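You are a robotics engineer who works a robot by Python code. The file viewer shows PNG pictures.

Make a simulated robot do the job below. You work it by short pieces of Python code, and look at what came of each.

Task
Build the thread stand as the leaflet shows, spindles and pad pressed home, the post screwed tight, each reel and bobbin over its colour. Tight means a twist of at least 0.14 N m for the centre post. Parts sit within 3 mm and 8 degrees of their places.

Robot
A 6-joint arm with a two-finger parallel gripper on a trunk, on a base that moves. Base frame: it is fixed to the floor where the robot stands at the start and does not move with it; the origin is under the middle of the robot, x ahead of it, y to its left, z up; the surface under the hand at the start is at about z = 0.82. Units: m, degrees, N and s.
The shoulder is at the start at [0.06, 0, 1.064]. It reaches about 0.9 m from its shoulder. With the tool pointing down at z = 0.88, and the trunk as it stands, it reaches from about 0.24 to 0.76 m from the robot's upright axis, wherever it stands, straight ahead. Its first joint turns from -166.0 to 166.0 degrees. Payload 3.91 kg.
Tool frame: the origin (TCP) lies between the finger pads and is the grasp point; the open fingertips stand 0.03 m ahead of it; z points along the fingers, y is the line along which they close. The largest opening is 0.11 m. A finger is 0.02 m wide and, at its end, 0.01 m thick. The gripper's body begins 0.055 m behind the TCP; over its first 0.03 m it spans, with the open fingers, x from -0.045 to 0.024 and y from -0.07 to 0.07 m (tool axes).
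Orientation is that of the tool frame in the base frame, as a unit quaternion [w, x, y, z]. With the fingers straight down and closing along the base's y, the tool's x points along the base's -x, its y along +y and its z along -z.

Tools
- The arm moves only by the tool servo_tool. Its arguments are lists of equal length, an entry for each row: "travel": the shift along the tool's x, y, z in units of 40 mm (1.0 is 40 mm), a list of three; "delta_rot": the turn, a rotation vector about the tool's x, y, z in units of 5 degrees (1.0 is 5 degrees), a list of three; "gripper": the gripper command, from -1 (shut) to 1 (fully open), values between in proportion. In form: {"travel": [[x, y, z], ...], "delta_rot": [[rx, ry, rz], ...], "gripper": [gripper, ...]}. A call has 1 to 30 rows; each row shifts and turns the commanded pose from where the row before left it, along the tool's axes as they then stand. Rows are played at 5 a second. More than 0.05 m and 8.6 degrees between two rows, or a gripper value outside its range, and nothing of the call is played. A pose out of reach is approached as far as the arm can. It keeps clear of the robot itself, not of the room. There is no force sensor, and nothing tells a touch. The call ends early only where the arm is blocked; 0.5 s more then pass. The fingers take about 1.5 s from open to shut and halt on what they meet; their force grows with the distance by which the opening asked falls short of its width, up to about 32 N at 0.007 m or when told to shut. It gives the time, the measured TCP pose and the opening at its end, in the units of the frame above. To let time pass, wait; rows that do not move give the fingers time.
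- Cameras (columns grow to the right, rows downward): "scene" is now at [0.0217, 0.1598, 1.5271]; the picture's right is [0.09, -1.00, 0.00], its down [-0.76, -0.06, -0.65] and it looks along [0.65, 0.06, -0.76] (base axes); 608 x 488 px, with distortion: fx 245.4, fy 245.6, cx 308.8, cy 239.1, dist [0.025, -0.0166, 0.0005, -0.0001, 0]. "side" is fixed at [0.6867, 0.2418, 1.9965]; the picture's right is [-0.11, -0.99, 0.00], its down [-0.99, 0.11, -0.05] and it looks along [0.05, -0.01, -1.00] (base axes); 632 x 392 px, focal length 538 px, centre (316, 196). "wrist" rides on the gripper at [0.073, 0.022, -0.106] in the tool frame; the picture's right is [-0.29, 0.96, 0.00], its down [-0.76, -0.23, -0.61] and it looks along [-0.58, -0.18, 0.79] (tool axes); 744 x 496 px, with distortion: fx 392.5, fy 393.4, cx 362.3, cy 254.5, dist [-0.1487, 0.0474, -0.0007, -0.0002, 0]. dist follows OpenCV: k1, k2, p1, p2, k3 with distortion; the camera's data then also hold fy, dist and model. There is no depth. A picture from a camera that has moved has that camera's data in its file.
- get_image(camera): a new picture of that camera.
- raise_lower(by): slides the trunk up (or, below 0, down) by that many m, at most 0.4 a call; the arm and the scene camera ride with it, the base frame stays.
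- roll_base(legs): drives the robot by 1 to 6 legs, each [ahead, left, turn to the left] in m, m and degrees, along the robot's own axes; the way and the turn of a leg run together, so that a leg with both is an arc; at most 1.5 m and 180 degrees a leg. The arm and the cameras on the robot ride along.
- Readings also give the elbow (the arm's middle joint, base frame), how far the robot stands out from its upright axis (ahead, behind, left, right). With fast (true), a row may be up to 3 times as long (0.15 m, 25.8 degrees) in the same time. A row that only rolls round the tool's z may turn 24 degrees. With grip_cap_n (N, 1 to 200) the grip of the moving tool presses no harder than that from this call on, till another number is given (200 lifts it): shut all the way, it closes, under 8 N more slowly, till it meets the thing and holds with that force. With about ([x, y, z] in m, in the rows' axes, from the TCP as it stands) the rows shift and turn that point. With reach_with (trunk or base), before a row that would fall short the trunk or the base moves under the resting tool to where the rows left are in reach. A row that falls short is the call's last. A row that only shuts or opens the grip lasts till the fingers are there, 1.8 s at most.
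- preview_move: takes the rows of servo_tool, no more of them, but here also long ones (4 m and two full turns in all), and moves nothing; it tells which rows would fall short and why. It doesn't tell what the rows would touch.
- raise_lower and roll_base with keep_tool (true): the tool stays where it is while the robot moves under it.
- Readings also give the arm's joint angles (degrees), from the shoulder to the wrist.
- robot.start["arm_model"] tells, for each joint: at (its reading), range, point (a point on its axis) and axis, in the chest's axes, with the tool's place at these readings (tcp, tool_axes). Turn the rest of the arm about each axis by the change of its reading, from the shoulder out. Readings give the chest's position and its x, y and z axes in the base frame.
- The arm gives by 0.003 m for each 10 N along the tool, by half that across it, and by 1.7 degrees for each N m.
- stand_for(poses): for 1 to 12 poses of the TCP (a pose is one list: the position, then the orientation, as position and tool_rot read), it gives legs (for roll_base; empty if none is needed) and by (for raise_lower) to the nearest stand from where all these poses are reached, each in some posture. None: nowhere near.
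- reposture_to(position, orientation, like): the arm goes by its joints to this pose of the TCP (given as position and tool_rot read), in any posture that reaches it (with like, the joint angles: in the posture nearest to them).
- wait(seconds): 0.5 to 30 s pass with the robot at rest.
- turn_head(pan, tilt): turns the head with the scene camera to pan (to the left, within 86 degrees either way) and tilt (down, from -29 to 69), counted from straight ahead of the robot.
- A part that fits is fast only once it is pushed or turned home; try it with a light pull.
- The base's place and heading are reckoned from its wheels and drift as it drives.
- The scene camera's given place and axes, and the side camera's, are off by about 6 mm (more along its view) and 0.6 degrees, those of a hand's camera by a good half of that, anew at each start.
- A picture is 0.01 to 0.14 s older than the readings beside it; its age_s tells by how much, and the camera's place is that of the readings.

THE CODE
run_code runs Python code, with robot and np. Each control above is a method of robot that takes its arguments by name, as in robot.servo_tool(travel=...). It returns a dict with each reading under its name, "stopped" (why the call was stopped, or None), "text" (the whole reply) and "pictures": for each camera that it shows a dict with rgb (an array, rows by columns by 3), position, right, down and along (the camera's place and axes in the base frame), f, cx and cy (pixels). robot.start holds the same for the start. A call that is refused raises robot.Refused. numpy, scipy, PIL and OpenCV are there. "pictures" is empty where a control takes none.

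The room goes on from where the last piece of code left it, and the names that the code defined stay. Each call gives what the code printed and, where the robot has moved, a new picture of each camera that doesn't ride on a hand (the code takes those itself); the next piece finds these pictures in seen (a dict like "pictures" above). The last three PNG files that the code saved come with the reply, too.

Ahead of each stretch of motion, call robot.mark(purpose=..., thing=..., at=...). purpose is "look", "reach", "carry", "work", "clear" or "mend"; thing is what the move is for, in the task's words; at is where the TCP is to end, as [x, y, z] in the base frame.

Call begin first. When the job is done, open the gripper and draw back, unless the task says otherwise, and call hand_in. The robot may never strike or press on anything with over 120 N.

Request:
begin()

```text
The code runs in /workdir/runs/start0.
t: 0.0
position: [0.3942, -0.2301, 1.0924]
tool_rot: [0.0, 0.0, 1.0, 0.001]
width: 0.11
joint angles: [34.6, 19.2, 0.0, 86.6, 0.0, 74.2, -34.6]
elbow: [0.1351, -0.0542, 1.4195]
trunk travel left (down, up): [-0.504, 0.086]
robot x, y, heading: [0.0013, 0.0045, 0.1]
stands out: [0.449, 0.296, 0.296, 0.301]
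chest position: [-0.0, 0.0004, 1.0641]
chest axes: [[1.0, 0.0, -0.0004], [0.0, 1.0, 0.0], [0.0004, 0.0, 1.0]]
head pan, tilt: [4.9, 49.4]
at 0 s; pictures: scene, side
```

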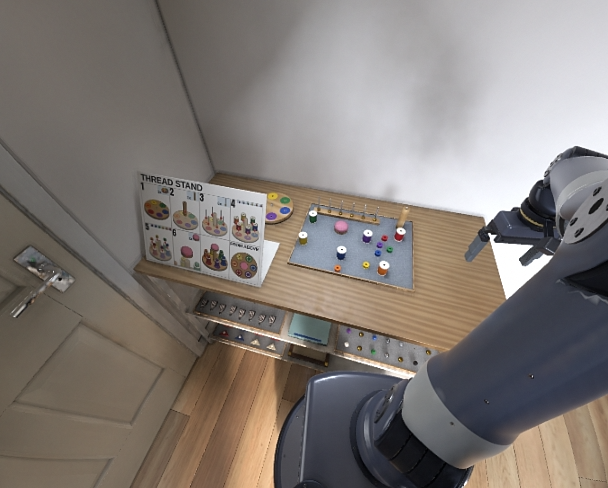

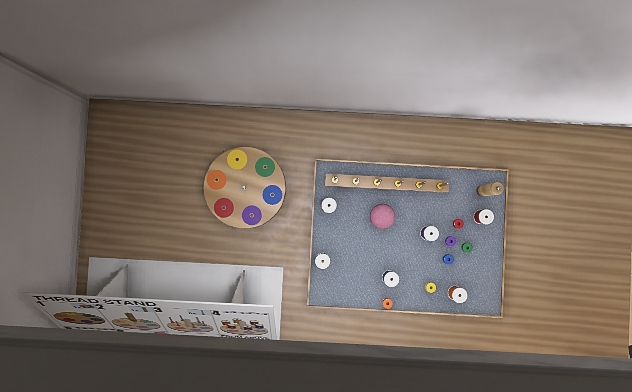

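```python
from PIL import Image
import cv2, json
print(robot.start.keys())
for k,v in robot.start.items():
    if k!='pictures': print(k, v)
P=robot.start['pictures']
for k,p in P.items():
    print(k,{a:b for a,b in p.items() if a!='rgb'})
def crop(p,box,s,name):
    im=Image.fromarray(p['rgb'] if isinstance(p,dict) else p).crop(box)
    im=im.resize((int(im.width*s),int(im.height*s)),Image.LANCZOS); im.save(name)
crop(P['scene'],(125,160,285,300),7,'a.png')
crop(P['scene'],(255,180,435,300),6,'b.png')
crop(P['side'],(190,130,520,330),4,'c.png')
```

```text
dict_keys(['stopped', 'text', 't', 'position', 'tool_rot', 'width', 'joint angles', 'elbow', 'trunk travel left (down, up)', 'robot x, y, heading', 'stands out', 'chest position', 'chest axes', 'head pan, tilt', 'pictures', 'arm_model'])
stopped None
text t: 0.0
position: [0.3942, -0.2301, 1.0924]
tool_rot: [0.0, 0.0, 1.0, 0.001]
width: 0.11
joint angles: [34.6, 19.2, 0.0, 86.6, 0.0, 74.2, -34.6]
elbow: [0.1351, -0.0542, 1.4195]
trunk travel left (down, up): [-0.504, 0.086]
robot x, y, heading: [0.0013, 0.0045, 0.1]
stands out: [0.449, 0.296, 0.296, 0.301]
chest position: [-0.0, 0.0004, 1.0641]
chest axes: [[1.0, 0.0, -0.0004], [0.0, 1.0, 0.0], [0.0004, 0.0, 1.0]]
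head pan, tilt: [4.9, 49.4]
t 0.0
position [0.3942, -0.2301, 1.0924]
tool_rot [0.0, 0.0, 1.0, 0.001]
width 0.11
joint angles [34.6, 19.2, 0.0, 86.6, 0.0, 74.2, -34.6]
elbow [0.1351, -0.0542, 1.4195]
trunk travel left (down, up) [-0.504, 0.086]
robot x, y, heading [0.0013, 0.0045, 0.1]
stands out [0.449, 0.296, 0.296, 0.301]
chest position [-0.0, 0.0004, 1.0641]
chest axes [[1.0, 0.0, -0.0004], [0.0, 1.0, 0.0], [0.0004, 0.0, 1.0]]
head pan, tilt [4.9, 49.4]
arm_model {'at': [34.63, 19.21, 0.0, 86.61, 0.0, 74.18, -34.63], 'range': [[-164.0, 164.0], [-84.0, 118.0], [0.0, 0.0], [2.0, 152.0], [-164.0, 164.0], [-115.0, 115.0], [-172.0, 172.0]], 'point': [[0.0596, 0.0, -0.1654], [0.0596, 0.0, 0.0002], [0.0891, -0.0204, 0.1033], [0.1347, -0.052, 0.3538], [0.2131, -0.1061, 0.2957], [0.394, -0.231, 0.2334], [0.394, -0.231, 0.1634]], 'axis': [[0.0004, 0.0, -1.0], [0.5683, 0.8228, 0.0002], [0.0, 0.0, 0.0], [0.5683, 0.8228, 0.0002], [0.7917, -0.5468, -0.2723], [0.5683, 0.8228, 0.0002], [0.0004, -0.0001, -1.0]], 'slides': [False, False, False, False, False, False, False], 'tcp': [0.3941, -0.2311, 0.0284], 'tool_axes': [[-1.0, 0.0, -0.0004], [0.0, 1.0, -0.0001], [0.0004, -0.0001, -1.0]]}
scene {'position': array([0.0217, 0.1598, 1.5271]), 'right': array([ 0.0853, -0.9964,  0.    ]), 'down': array([-0.7563, -0.0647, -0.6511]), 'along': array([ 0.6487,  0.0556, -0.759 ]), 'f': 245.4, 'cx': 308.8, 'cy': 239.1, 'fy': 245.6, 'dist': array([ 0.025 , -0.0166,  0.0005, -0.0001,  0.    ]), 'model': 'radial', 'age_s': 0.043}
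wrist {'position': array([ 0.3223, -0.2083,  1.198 ]), 'right': array([2.882e-01, 9.576e-01, 2.000e-04]), 'down': array([ 0.7609, -0.2292,  0.6071]), 'along': array([ 0.5814, -0.1747, -0.7946]), 'f': 392.5, 'cx': 362.3, 'cy': 254.5, 'fy': 393.4, 'dist': array([-0.1487,  0.0474, -0.0007, -0.0002,  0.    ]), 'model': 'radial', 'age_s': 0.027}
side {'position': array([0.6867, 0.2418, 1.9965]), 'right': array([-0.109, -0.994,  0.   ]), 'down': array([-0.993 ,  0.1089, -0.0457]), 'along': array([ 0.0454, -0.005 , -0.999 ]), 'f': 538.5, 'cx': 316.0, 'cy': 196.0, 'age_s': 0.099}
at 0 s; pictures: a.png, b.png, c.png
```

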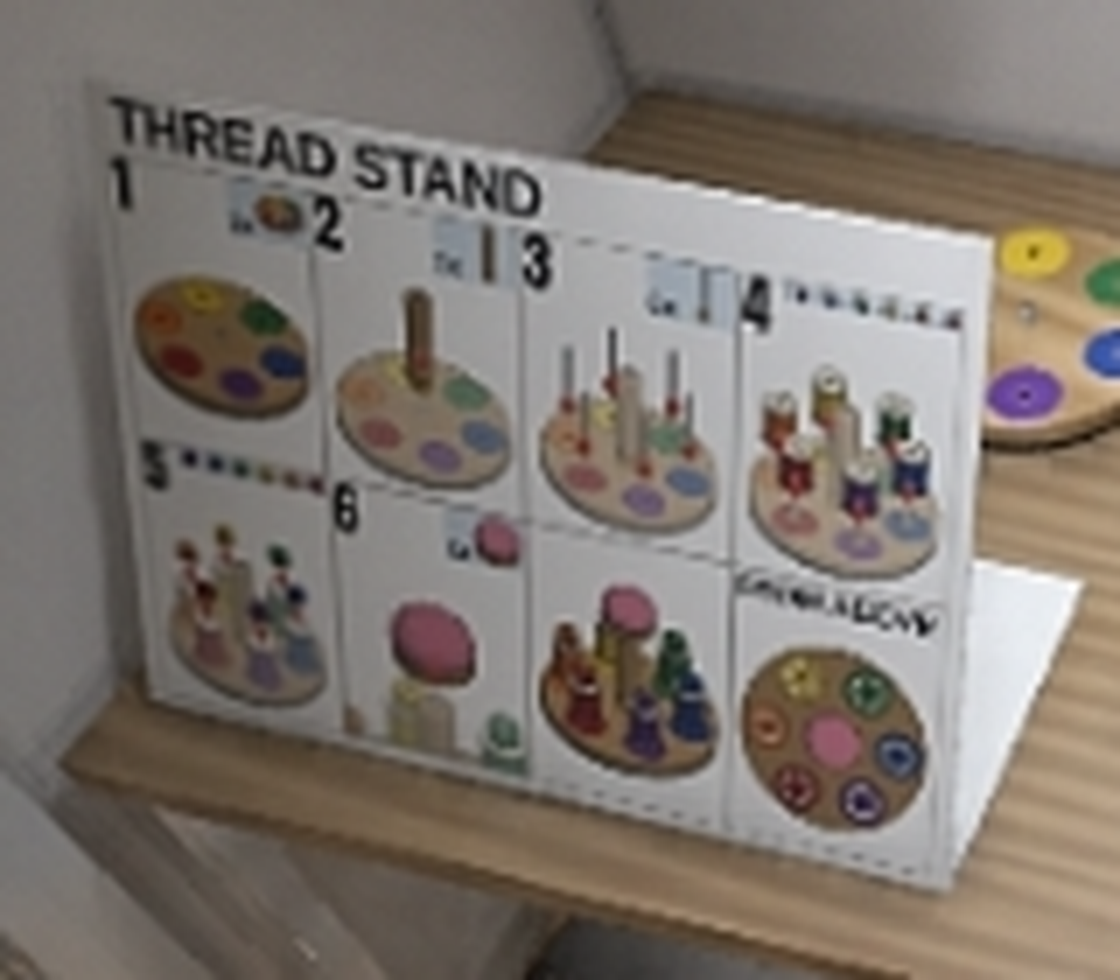

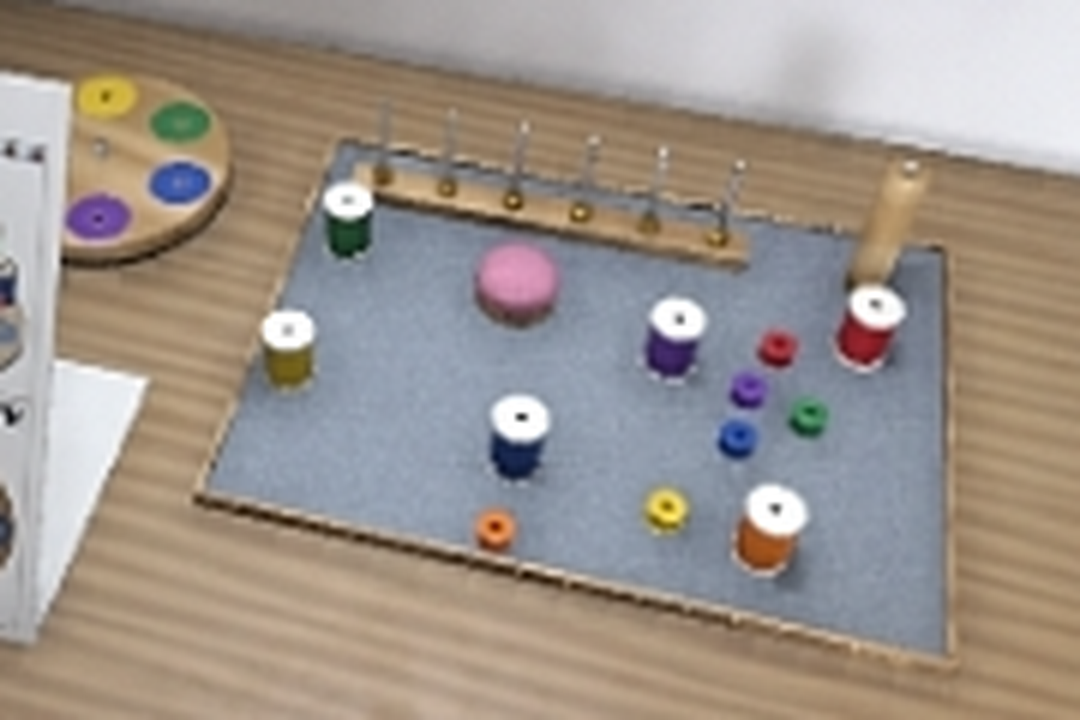

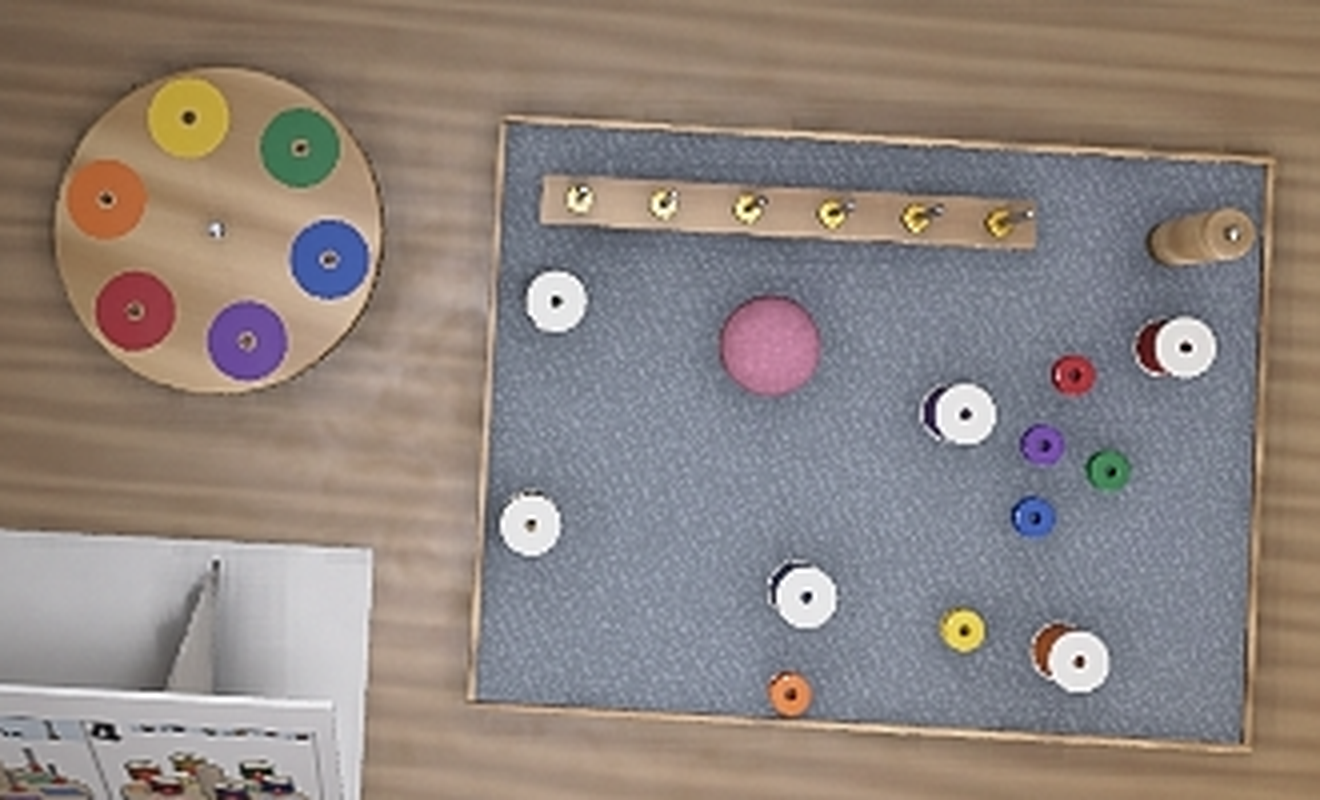

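```python
from scipy.spatial.transform import Rotation as Rot
np.set_printoptions(precision=4,suppress=True,linewidth=150)
def Kd(p):
    K=np.array([[p['f'],0,p['cx']],[0,p.get('fy',p['f']),p['cy']],[0,0,1.]])
    return K,np.array(p.get('dist',np.zeros(5)),float)
def Rc(p):
    R=np.array([p['right'],p['down'],p['along']],float).T
    u,_,vt=np.linalg.svd(R); return u@vt
def ray(p,uv):
    K,d=Kd(p)
    n=cv2.undistortPointsIter(np.array(uv,float).reshape(-1,1,2),K,d,None,None,(3,100,1e-10)).reshape(-1,2)
    v=np.c_[n,np.ones(len(n))]@Rc(p).T
    v/=np.linalg.norm(v,axis=1)[:,None]
    return v[0] if np.ndim(uv)==1 else v
def onz(p,uv,z):
    v=ray(p,uv); o=np.array(p['position'])
    return o+v*((z-o[2])/v[...,2])[...,None]
def proj(p,X):
    K,d=Kd(p); X=np.array(X,float)
    c=(X.reshape(-1,3)-p['position'])@Rc(p)
    uv=cv2.projectPoints(c,np.zeros(3),np.zeros(3),K,d)[0].reshape(-1,2)
    return uv[0] if X.ndim==1 else uv
def tri(obs):
    A=np.zeros((3,3));b=np.zeros(3)
    for p,uv in obs:
        v=ray(p,uv);M=np.eye(3)-np.outer(v,v);A+=M;b+=M@p['position']
    X=np.linalg.solve(A,b)
    return X,[np.round(proj(p,X)-uv,1) for p,uv in obs]
def grab(cam,n=1):
    ps=[robot.get_image(camera=cam)['pictures'][cam] for i in range(n)]
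    p=dict(ps[-1]); p['rgb']=np.mean([q['rgb'].astype(float) for q in ps],0).round().astype(np.uint8)
    return p
r=robot.get_image(camera='wrist'); print(r['text'])
W0=r['pictures']['wrist']
Image.fromarray(W0['rgb']).resize((1488,992),Image.LANCZOS).save('a.png')
S0=P['side'];C0=P['scene']
def s_(x,y): return np.array([190+(x+.5)/4-.5,130+(y+.5)/4-.5])
def c_(x,y): return np.array([255+(x+.5)/6-.5,180+(y+.5)/6-.5])
for n,a,b in [('yel',(189,118),(106,96)),('grn',(300,148),(181,122)),('blu',(329,259),(180,183)),('pur',(247,341),(98,218)),('stud',(216,229),(101,147)),
 ('post',(1233,233),(911,166)),('redreel',(1186,347),(876,303)),('orreel',(1079,661),(776,508)),('blreel',(806,597),(521,417)),('yreel',(531,524),(288,330)),('greel',(556,301),(348,200)),('preel',(965,414),(679,319)),
 ('obob',(790,693),(495,527)),('ybob',(964,631),(667,508)),('sp6',(1027,215),(740,164)),('sp3',(762,202),(525,126)),('trayc',(470,701),(196,495)),('trayc2',(1249,749),(954,662))]:
    print(n,tri([(S0,s_(*a)),(C0,c_(*b))]))
```

```text
taken
yel (array([0.8371, 0.3921, 0.8451]), [array([ 1.9, -0.5]), array([-1., -0.])])
grn (array([0.8145, 0.3345, 0.8441]), [array([ 2. , -0.5]), array([-1., -0.])])
blu (array([0.7536, 0.3258, 0.8426]), [array([ 1.8, -0.5]), array([-1., -0.])])
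pur (array([0.7147, 0.3745, 0.843 ]), [array([ 1.6, -0.5]), array([-0.9, -0. ])])
stud (array([0.7756, 0.3833, 0.8512]), [array([ 1.8, -0.5]), array([-1., -0.])])
post (array([ 0.7114, -0.1285,  0.9297]), [array([ 2.3, -0. ]), array([-1.3,  0.1])])
redreel (array([ 0.6563, -0.1174,  0.8677]), [array([1.9, 0. ]), array([-1.1,  0.1])])
orreel (array([ 0.5001, -0.0416,  0.8657]), [array([ 1.5, -0. ]), array([-1.,  0.])])
blreel (array([0.5492, 0.0963, 0.8682]), [array([ 1.5, -0.2]), array([-0.9,  0. ])])
yreel (array([0.6028, 0.2348, 0.8694]), [array([ 1.3, -0.3]), array([-0.8,  0. ])])
greel (array([0.7169, 0.2083, 0.8705]), [array([ 1.7, -0.4]), array([-0.9,  0. ])])
preel (array([0.6343, 0.0017, 0.8663]), [array([ 1.8, -0.1]), array([-1. ,  0.1])])
obob (array([0.4954, 0.1071, 0.8352]), [array([ 1.2, -0.2]), array([-0.8,  0. ])])
ybob (array([0.5176, 0.0101, 0.8341]), [array([ 1.4, -0.1]), array([-0.9,  0. ])])
sp6 (array([ 0.7327, -0.0345,  0.9053]), [array([ 2.4, -0.1]), array([-1.3,  0.1])])
sp3 (array([0.7541, 0.0991, 0.9086]), [array([ 2.3, -0.3]), array([-1.2,  0.1])])
trayc (array([0.5088, 0.2787, 0.8267]), [array([ 0.8, -0.2]), array([-0.5,  0. ])])
trayc2 (array([ 0.4368, -0.1363,  0.8265]), [array([1.3, 0.1]), array([-0.9, -0. ])])
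at 0 s; pictures: a.png
```

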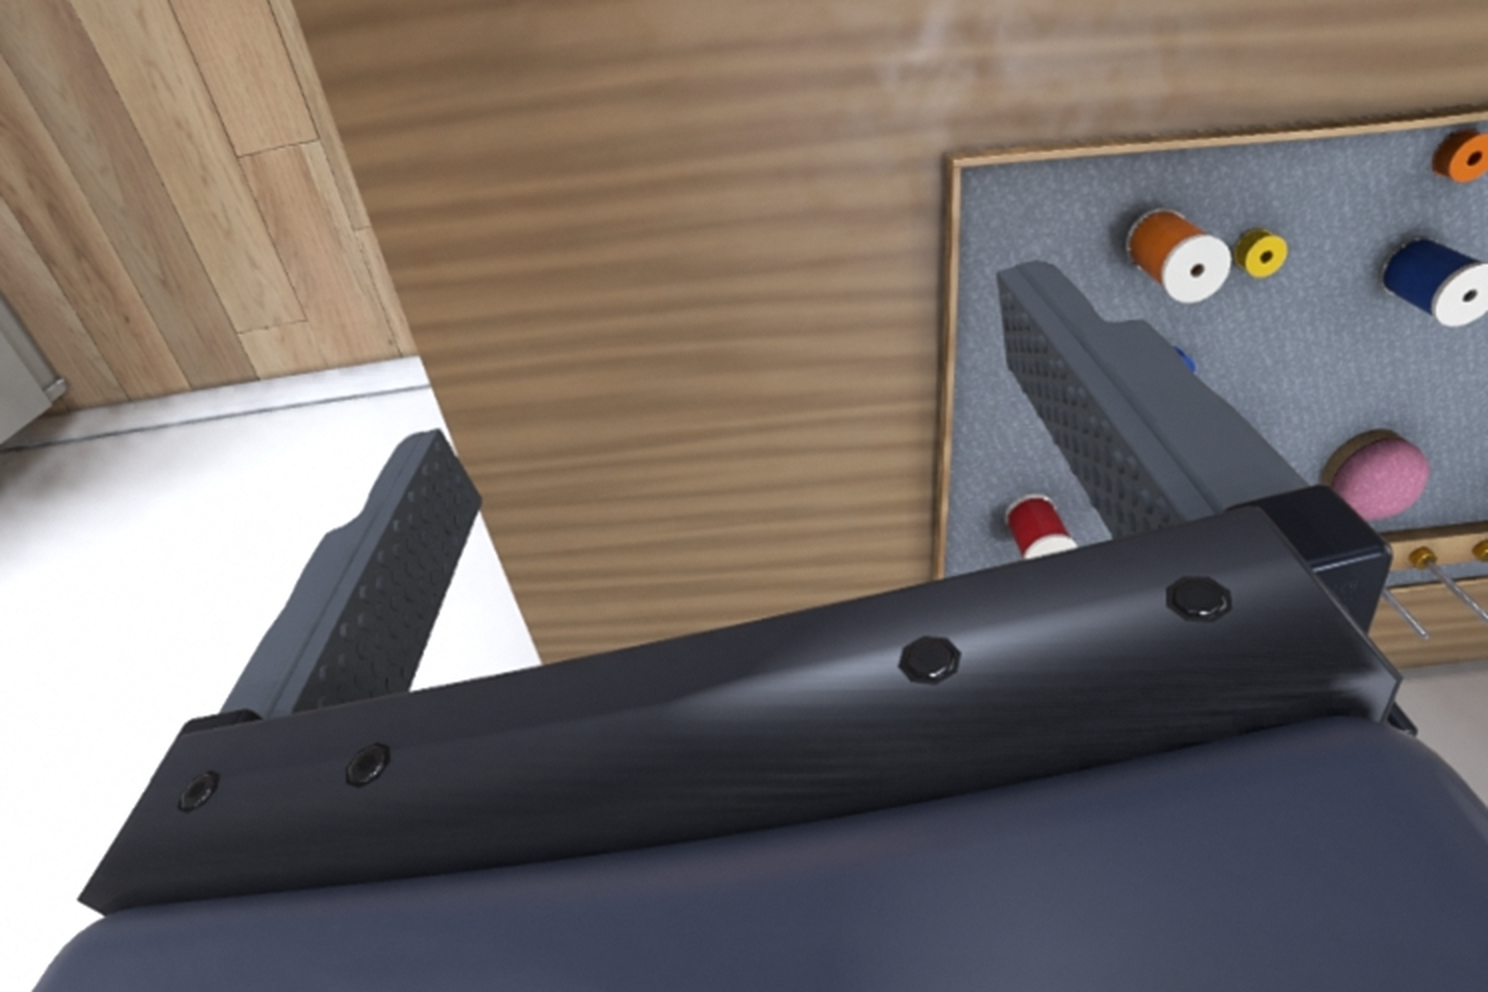

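```python
C0a=grab('scene',8); S0a=grab('side',8)
crop(C0a,(100,150,608,488),3,'a.png')
crop(S0a,(0,0,632,392),2.5,'b.png')
crop(C0a,(125,160,285,300),7,'c.png')
for n,uv in [('FL',(135,268)),('BL',(217,173)),('BR',(484,217)),('Fmid',(300,311)),('Fr',(440,348))]:
    print(n,onz(C0,np.array(uv),0.82))
for n,uv in [('BL',(90,98)),('BR',(632,126)),('lf1',(89,257)),('lf2',(283,268))]:
    print(n,onz(S0,np.array(uv),0.82))
print(tri([(S0,np.array([273.,306])),(C0,np.array([266.5,194]))]))
print(tri([(S0,np.array([27.,293])),(C0,np.array([137.,171]))]))
```

```text
FL [0.4459 0.793  0.82  ]
BL [1.0134 0.697  0.82  ]
BR [ 0.8055 -0.4903  0.82  ]
Fmid [0.3382 0.2137 0.82  ]
Fr [ 0.2663 -0.1792  0.82  ]
BL [1.0096 0.7078 0.82  ]
BR [ 0.8176 -0.472   0.82  ]
lf1 [0.662  0.7414 0.82  ]
lf2 [0.5923 0.3243 0.82  ]
(array([0.5531, 0.3266, 1.0872]), [array([ 1.4, -0.5]), array([-0.9, -0. ])])
(array([0.6196, 0.7334, 1.0925]), [array([ 0.2, -0.1]), array([-0.1, -0. ])])
at 0 s; pictures: a.png, b.png, c.png
```

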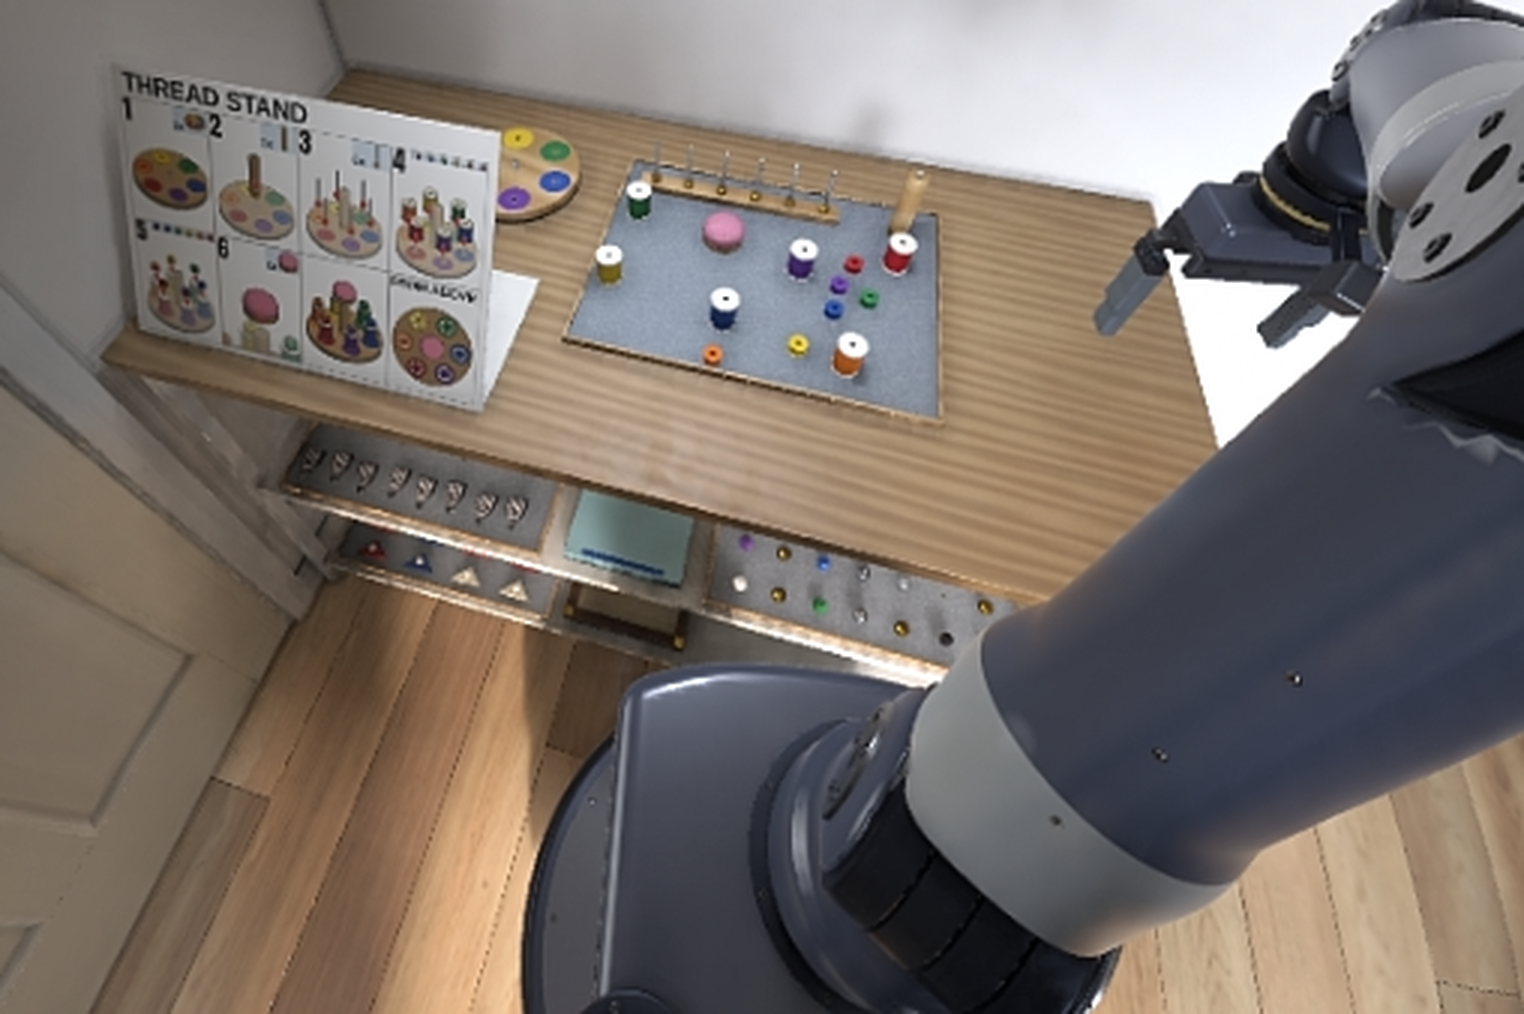

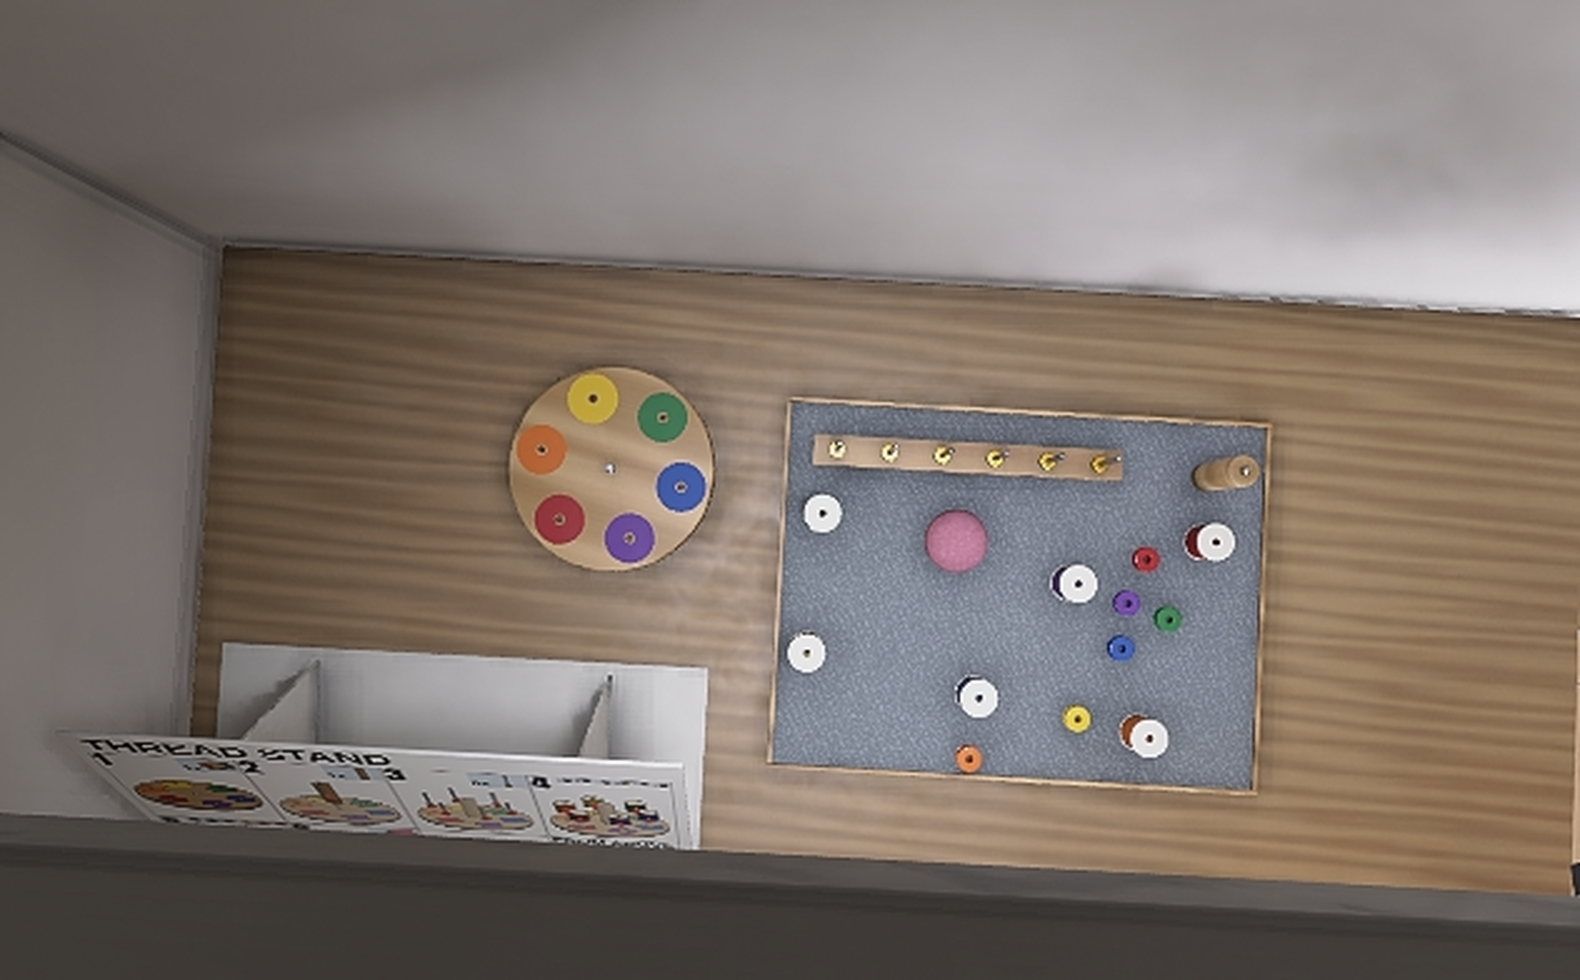

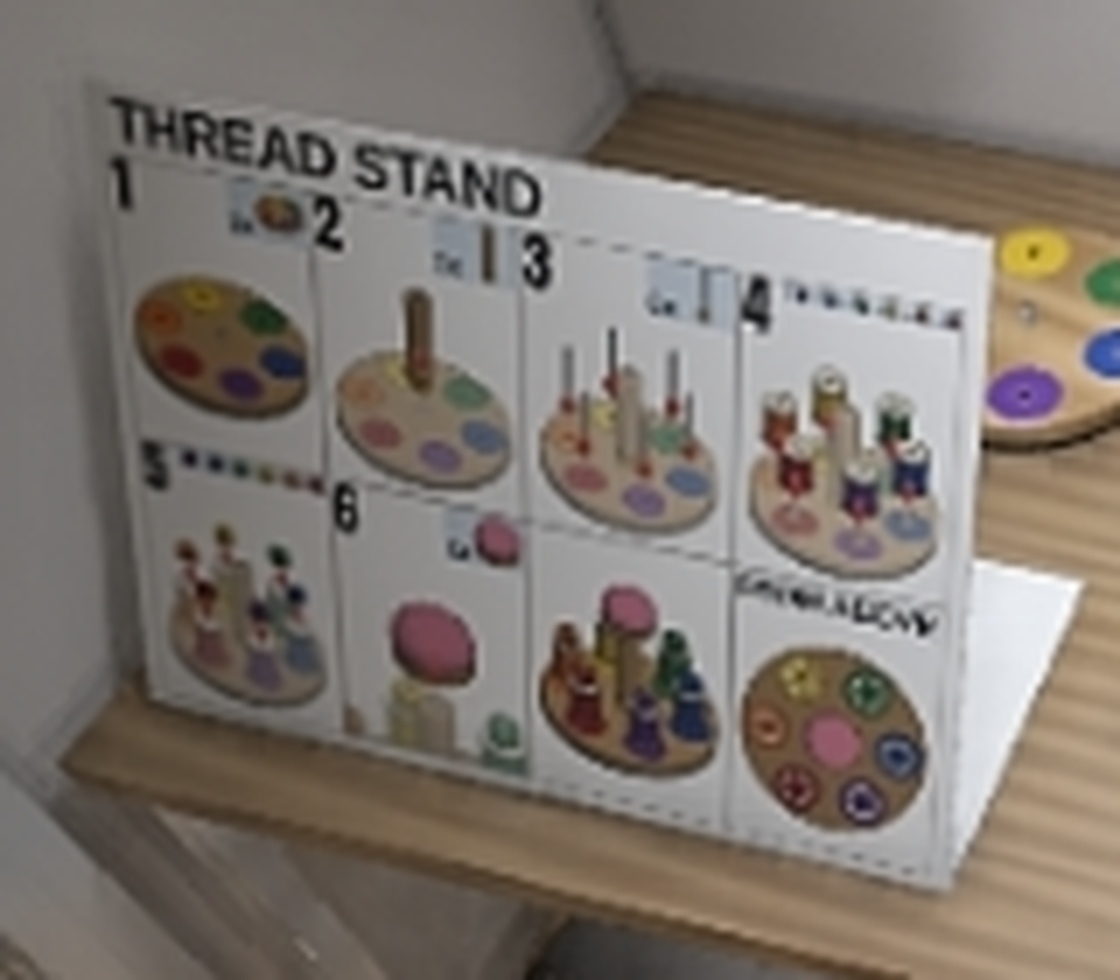

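```python
def Rdown(yaw=0,pitch=0):
    # yaw: heading (deg) of the side opposite the camera; pitch>0: fingers lean towards that heading
    R0=np.array([[-1,0,0],[0,1,0],[0,0,-1.]])
    return Rot.from_euler('z',yaw,degrees=True).as_matrix()@Rot.from_euler('y',-pitch,degrees=True).as_matrix()@R0
def q_(R):
    q=Rot.from_matrix(R).as_quat(); return [float(q[3]),float(q[0]),float(q[1]),float(q[2])]
def R_(q): return Rot.from_quat([q[1],q[2],q[3],q[0]]).as_matrix()
def pose(p,R): return [float(x) for x in p]+q_(R)
print(Rdown(0,20)[:,2])
for name,ps in [('centre',[pose([0.776,0.383,0.93],Rdown())]),
 ('yellow',[pose([0.837,0.392,0.90],Rdown())]),
 ('centre+post',[pose([0.776,0.383,0.93],Rdown()),pose([0.711,-0.128,0.92],Rdown())]),
 ('yellow+sp',[pose([0.837,0.392,0.90],Rdown()),pose([0.733,-0.035,0.9],Rdown())]),
 ('yellow+post',[pose([0.837,0.392,0.90],Rdown()),pose([0.711,-0.128,0.92],Rdown())]),
 ('yellow20+post',[pose([0.837,0.392,0.90],Rdown(0,20)),pose([0.776,0.383,0.93],Rdown()),pose([0.711,-0.128,0.92],Rdown())]),
 ]:
    try: print(name,robot.stand_for(poses=ps)['text'])
    except Exception as e: print(name,e)
# shelf fronts
for uv in [(193,313),(280,336),(400,370),(210,337),(290,362)]:
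    v=ray(C0,np.array(uv,float)); print(uv,[np.round(onz(C0,np.array(uv,float),z)@np.array([0.986,-0.165,0]),3) for z in (0,0.1,0.2,0.3,0.4,0.5,0.6)])
print(onz(C0,np.array([200.,356]),0),onz(C0,np.array([135.,488]),0))
```

```text
[ 0.342   0.     -0.9397]
centre legs: [[0.075, 0.45, 0.0]]
by: 0.0
yellow legs: None
by: None
centre+post legs: None
by: None
yellow+sp legs: None
by: None
yellow+post legs: None
by: None
yellow20+post legs: None
by: None
(193, 313) [np.float64(0.466), np.float64(0.436), np.float64(0.405), np.float64(0.374), np.float64(0.343), np.float64(0.312), np.float64(0.281)]
(280, 336) [np.float64(0.466), np.float64(0.435), np.float64(0.404), np.float64(0.373), np.float64(0.342), np.float64(0.312), np.float64(0.281)]
(400, 370) [np.float64(0.457), np.float64(0.427), np.float64(0.396), np.float64(0.366), np.float64(0.336), np.float64(0.306), np.float64(0.275)]
(210, 337) [np.float64(0.356), np.float64(0.332), np.float64(0.309), np.float64(0.285), np.float64(0.261), np.float64(0.238), np.float64(0.214)]
(290, 362) [np.float64(0.342), np.float64(0.319), np.float64(0.296), np.float64(0.274), np.float64(0.251), np.float64(0.228), np.float64(0.206)]
[0.3859 0.8232 0.    ] [-0.1689  0.9084  0.    ]
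at 0 s; pictures: scene, side
```

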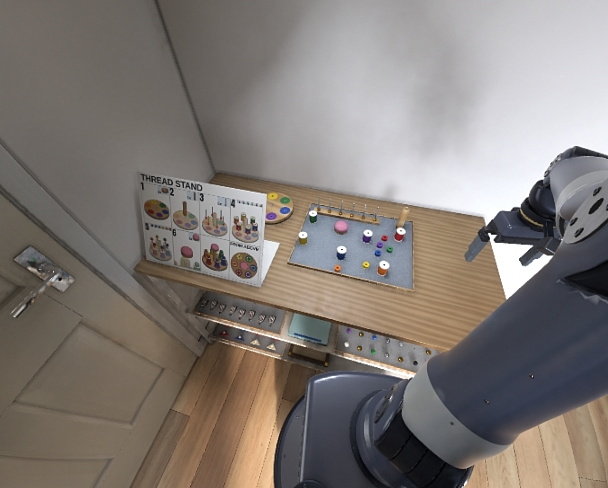

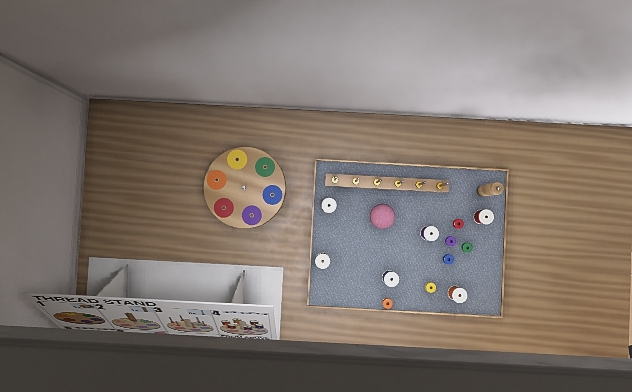

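```python
r0=robot.start
Rt=R_(r0['tool_rot']); pt=np.array(r0['position'])
Rtc0=Rt.T@Rc(W0); ptc0=Rt.T@(W0['position']-pt); print(Rtc0,ptc0)
W0a=grab('wrist',6)
for y in(-0.055,0.055):
    for x in (0.01,-0.01):
        print(x,y,proj(W0,pt+Rt@np.array([x,y,0.03])))
def show(p,box,s,name,pts=(),gamma=1.0,lines=(),grid=True):
    rgb=p['rgb'] if isinstance(p,dict) else p
    x0,y0,x1,y1=[int(b) for b in box]
    M=np.array([[s,0,(-x0+.5)*s-.5],[0,s,(-y0+.5)*s-.5]],float)
    im=cv2.warpAffine(rgb,M,(int((x1-x0)*s),int((y1-y0)*s)),flags=cv2.INTER_CUBIC)
    if gamma!=1: im=(255*(im/255.)**gamma).astype(np.uint8)
    im=np.ascontiguousarray(im)
    T=lambda uv:(np.array(uv,float).reshape(-1,2)@M[:,:2].T+M[:,2])
    for q in pts:
        for a in T(q): cv2.drawMarker(im,(int(round(a[0])),int(round(a[1]))),(0,255,255),cv2.MARKER_CROSS,9,1)
    for l in lines:
        cv2.polylines(im,[np.round(T(l)*16).astype(np.int32)],False,(0,255,0),1,cv2.LINE_AA,4)
    if grid:
        st=10 if s>=5 else (20 if s>=2.5 else 50)
        for x in range((x0//st+1)*st,x1,st):
            a=int(T([x,0])[0,0]); cv2.line(im,(a,0),(a,8),(255,0,0),1); cv2.putText(im,str(x),(a-14,20),0,0.4,(255,0,0),1)
        for y in range((y0//st+1)*st,y1,st):
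            a=int(T([0,y])[0,1]); cv2.line(im,(0,a),(8,a),(255,0,0),1); cv2.putText(im,str(y),(10,a+4),0,0.4,(255,0,0),1)
    if name: Image.fromarray(im).save(name)
    return im
pts=[proj(W0,pt+Rt@np.array([x,y,0.03])) for y in(-0.055,0.055) for x in (0.01,-0.01)]
show(W0a,(150,195,260,305),8,'a.png',pts,0.6)
show(W0a,(480,115,590,225),8,'b.png',pts,0.6)
```

```text
[[-0.2882 -0.7609 -0.5814]
 [ 0.9576 -0.2279 -0.1763]
 [ 0.0017 -0.6075  0.7943]] [ 0.0719  0.022  -0.1056]
0.01 -0.055 [225.984 211.023]
-0.01 -0.055 [247.7219 248.7548]
0.01 0.055 [499.296  136.1216]
-0.01 0.055 [504.3147 183.6542]
at 0 s; pictures: a.png, b.png
```

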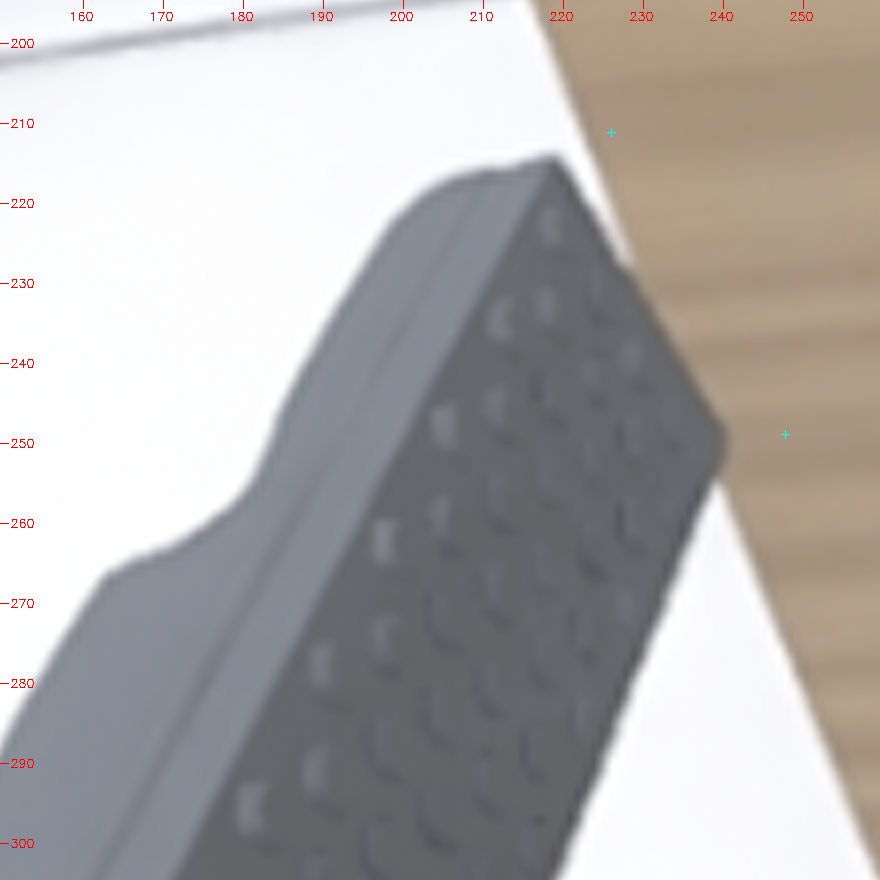

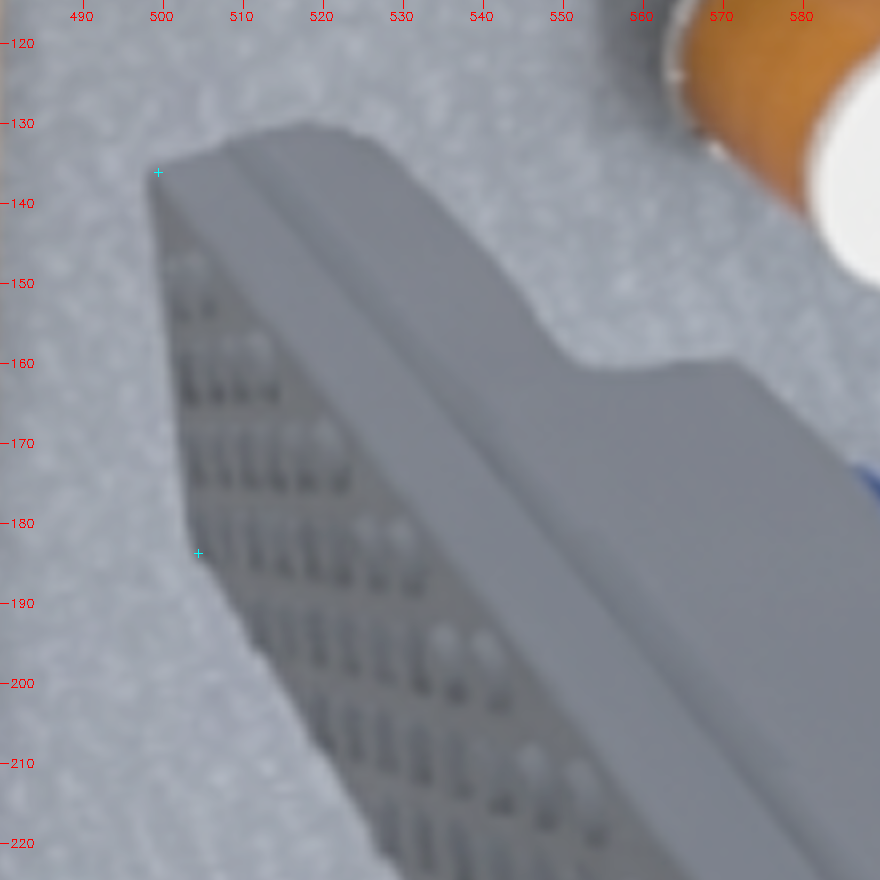

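```python
from scipy.spatial.transform import Slerp
from scipy.optimize import least_squares
ST=dict(p=np.array([0.3941,-0.2307,1.0924]),R=Rdown(0,0),g=1.0,r=r0)
LOG=[];V={}
def gcmd(w): return float(np.clip(-1+2*w/0.11,-1,1))
def rows_from(poses,gs):
    p,R=ST['p'].copy(),ST['R'].copy(); T=[];D=[]
    for q,Q in poses:
        T.append((R.T@(q-p)/0.04).tolist()); D.append((np.degrees(Rot.from_matrix(R.T@Q).as_rotvec())/5).tolist()); p,R=q,Q
    return dict(travel=T,delta_rot=D,gripper=[float(g) for g in gs])
def plan(wps,step=0.04,astep=7.5,rnd=0.02,ease=True,nmin=1):
    # wps: list of (pos,R); rounded polyline with eased ends
    Ps=np.array([ST['p']]+[w[0] for w in wps],float); Rs=Rot.from_matrix([ST['R']]+[w[1] for w in wps])
    c=[max(np.linalg.norm(Ps[i+1]-Ps[i])/step,np.degrees((Rs[i].inv()*Rs[i+1]).magnitude())/astep,1e-4) for i in range(len(wps))]
    s=np.r_[0,np.cumsum(c)]; L=s[-1]; sl=Slerp(s,Rs)
    n=max(int(np.ceil(L-1e-6))+(1 if ease and L>1 else 0),nmin)
    w=np.ones(n)
    if ease and n>2: w[0]=w[-1]=0.5
    t=np.minimum(np.cumsum(w)/w.sum()*L,L)
    f=lambda x:np.array([np.interp(x,s,Ps[:,k]) for k in range(3)]).T
    out=[]
    for x in t:
        h=min(rnd/step,x,L-x)
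        out.append((f(np.linspace(x-h,x+h,9)).mean(0),sl([x]).as_matrix()[0]))
    out[-1]=(Ps[-1],Rs[-1].as_matrix())
    return out
def play(poses,gs=None,quiet=False,**kw):
    if gs is None: gs=[ST['g']]*len(poses)
    if np.isscalar(gs): gs=[gs]*len(poses)
    for i in range(0,len(poses),30):
        ps,g=poses[i:i+30],gs[i:i+30]
        r=robot.servo_tool(**rows_from(ps,g),**kw)
        ST.update(p=np.array(ps[-1][0],float),R=ps[-1][1],g=g[-1],r=r); LOG.append((ST['p'].copy(),ST['R'].copy(),{k:v for k,v in r.items() if k!='pictures'}))
        if r['stopped']: print('STOPPED',r['text']); raise RuntimeError('stopped')
    if not quiet: status()
    return r
def status():
    r=ST['r']; e=np.array(r['position'])-ST['p']; a=np.degrees(Rot.from_matrix(R_(r['tool_rot'])@ST['R'].T).as_rotvec())
    print('t',r['t'],'pos',r['position'],'err mm',np.round(e*1e3,1),'rot err',np.round(a,2),'w',r['width'],'q',r['joint angles'],'chest z',r['chest position'][2])
def prev(poses):
    return robot.preview_move(**rows_from(poses[:30],[ST['g']]*len(poses[:30])))['text']
def snap(name,n=3):
    p=grab('wrist',n); r=ST['r']
    p.update(tp=np.array(r['position']),tR=R_(r['tool_rot']),cp=ST['p'].copy(),cR=ST['R'].copy(),w=r['width'],q=r['joint angles']); V[name]=p
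    return p
W0a.update(tp=pt,tR=Rt,cp=ST['p'].copy(),cR=ST['R'].copy(),w=0.11,q=r0['joint angles']); V['w0']=W0a
ps=plan([([0.60,-0.135,1.045],Rdown(-9.5))])
print(prev(ps))
robot.mark(purpose='reach',thing='centre post',at=[0.711,-0.128,0.915])
r=play(ps,list(np.linspace(1,gcmd(0.056),len(ps)+1)[1:]))
print(r['text'])
p=snap('w1'); print(p['tR'].T@(p['position']-p['tp']), p['cR'].T@(p['position']-p['cp']))
show(p,(0,0,744,496),2,'a.png')
```

```text
every row is in reach
t 2.6 pos [0.5995, -0.1351, 1.0457] err mm [-0.5 -0.1  0.7] rot err [0.25 0.21 0.32] w 0.0559 q [14.1, 44.2, 0.0, 57.2, 0.2, 78.7, -4.9] chest z 1.064
t: 2.6
position: [0.5995, -0.1351, 1.0457]
tool_rot: [-0.002, 0.08, 0.997, 0.002]
width: 0.0559
joint angles: [14.1, 44.2, 0.0, 57.2, 0.2, 78.7, -4.9]
elbow: [0.283, -0.0581, 1.3478]
joints allow a turn about the tool's z of: [170.0, -160.0]
trunk travel left (down, up): [-0.504, 0.086]
robot x, y, heading: [0.0013, 0.0045, 0.1]
stands out: [0.647, 0.296, 0.296, 0.296]
chest position: [0.0009, 0.0007, 1.064]
chest axes: [[1.0, 0.0, -0.001], [0.0, 1.0, -0.0001], [0.001, 0.0001, 1.0]]
head pan, tilt: [4.9, 49.4]
[ 0.0736  0.0222 -0.1042] [ 0.0737  0.0212 -0.1053]
at 3 s; pictures: scene, side, a.png
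```

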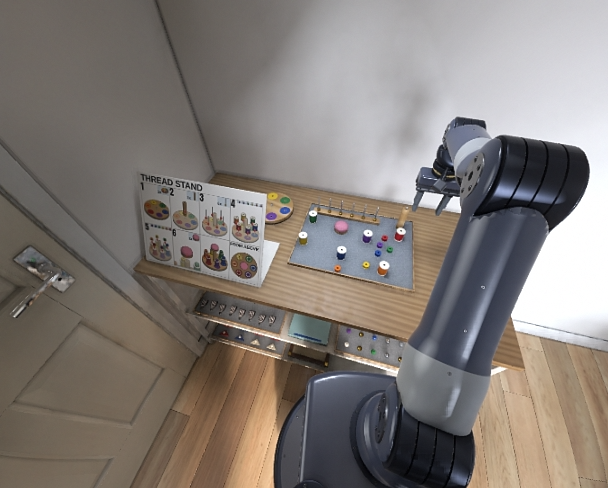

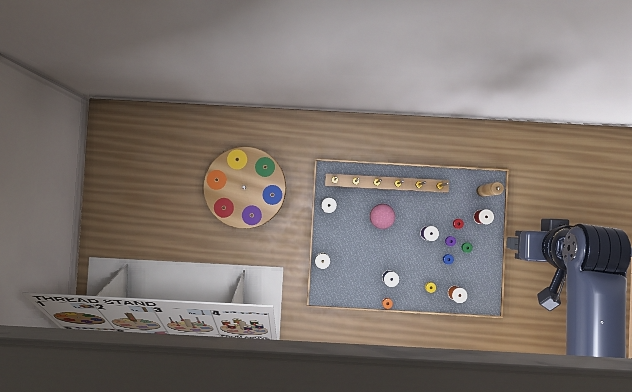

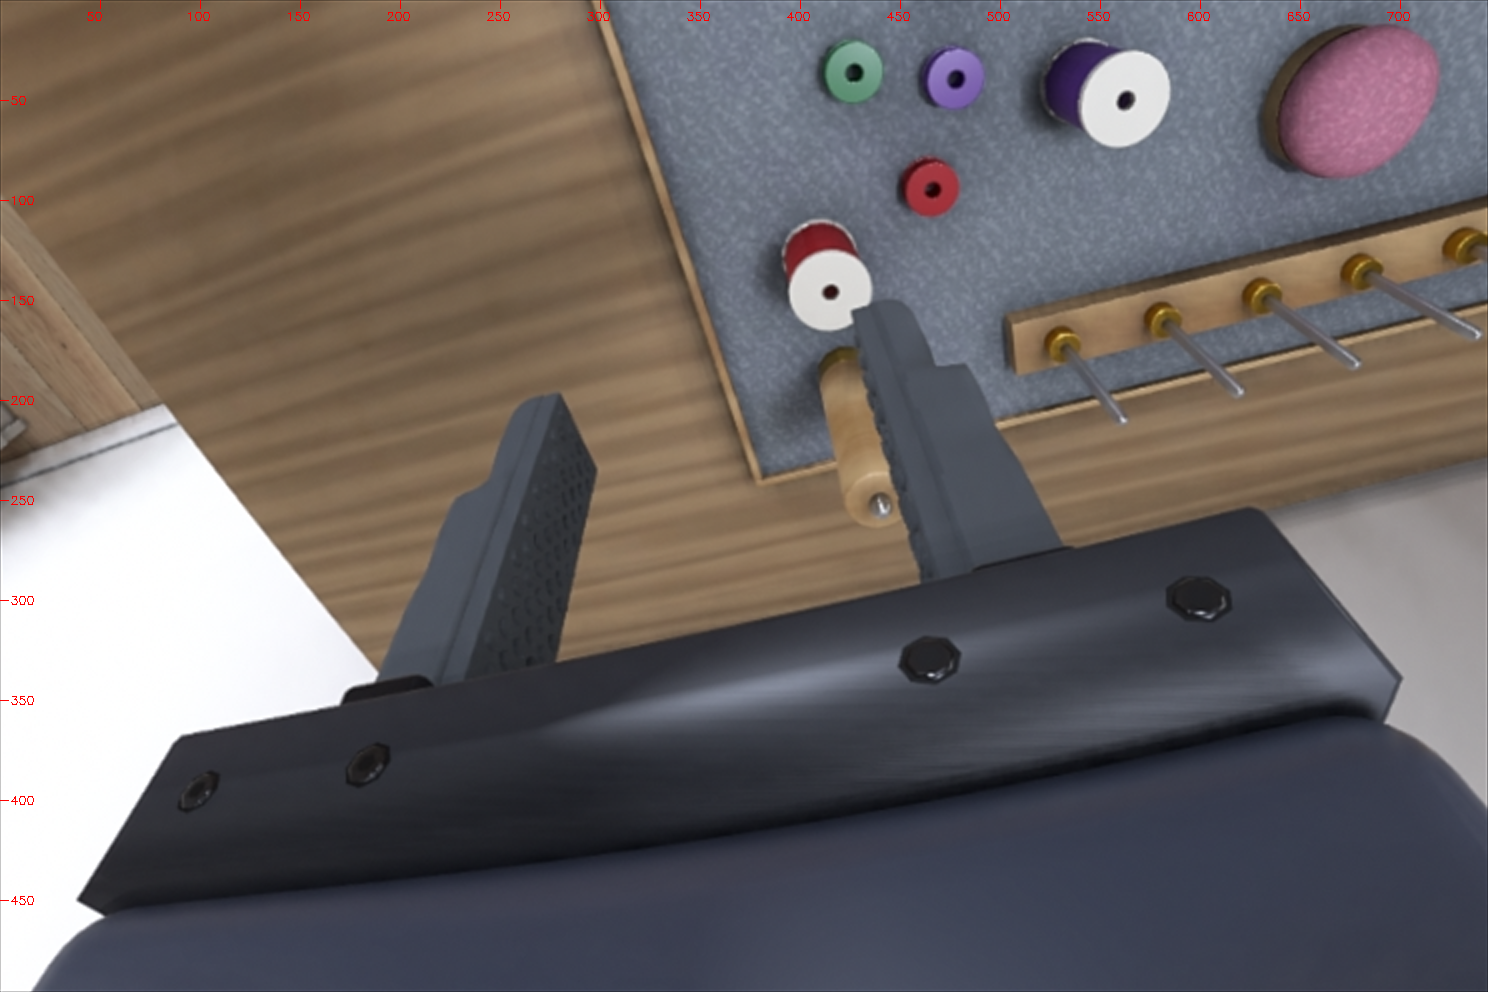

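```python
p=V['w1']
print(tri([(p,np.array([441.,253])),(S0,s_(1233,233))]))
print(tri([(p,np.array([441.,253])),(C0,c_(911,166))]))
for n,a,b in [('redreel',(415,145.7),s_(1186,347)),('preel',(562.7,49.7),s_(965,414)),('sp6',(561,209),s_(1027,215)),('gb',(427,36),s_(1110,471))]:
    print(n,tri([(p,np.array(a,float)),(S0,b)]))
print(tri([(p,np.array([561.,209])),(V['w0'],np.array([712.5,317.5]))]))
print(tri([(p,np.array([531.,171])),(V['w0'],np.array([711.5,279.5]))]))
print(Rot.from_matrix(p['cR'].T@Rc(p)@Rtc0.T).as_rotvec()*57.3,Rot.from_matrix(p['tR'].T@Rc(p)@Rtc0.T).as_rotvec()*57.3)
show(p,(380,100,580,280),6,'a.png')
show(p,(500,0,744,220),5,'b.png')
```

```text
(array([ 0.7119, -0.1261,  0.9219]), [array([-0.7,  0.7]), array([-0.3,  0.1])])
(array([ 0.6881, -0.1226,  0.9511]), [array([-0.4, -0.3]), array([-0.1, -0.1])])
redreel (array([ 0.6557, -0.1165,  0.8543]), [array([-0.9,  1.4]), array([-0.5,  0.4])])
preel (array([0.6319, 0.0059, 0.8606]), [array([-1.3,  4.1]), array([-0.6,  1.2])])
sp6 (array([ 0.7324, -0.0301,  0.8986]), [array([-1.1,  1.6]), array([-0.5,  0.5])])
gb (array([ 0.5912, -0.0762,  0.8241]), [array([-0.8,  3.7]), array([-0.6,  1.1])])
(array([ 0.576 , -0.058 ,  1.0528]), [array([  37.6, -124.2]), array([-25.7,  42.3])])
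(array([ 0.5632, -0.057 ,  1.0388]), [array([  38.2, -146.4]), array([-31.3,  52.1])])
[-0.2652  0.0537 -0.1611] [-0.0556 -0.1941  0.1632]
at 3 s; pictures: a.png, b.png
```

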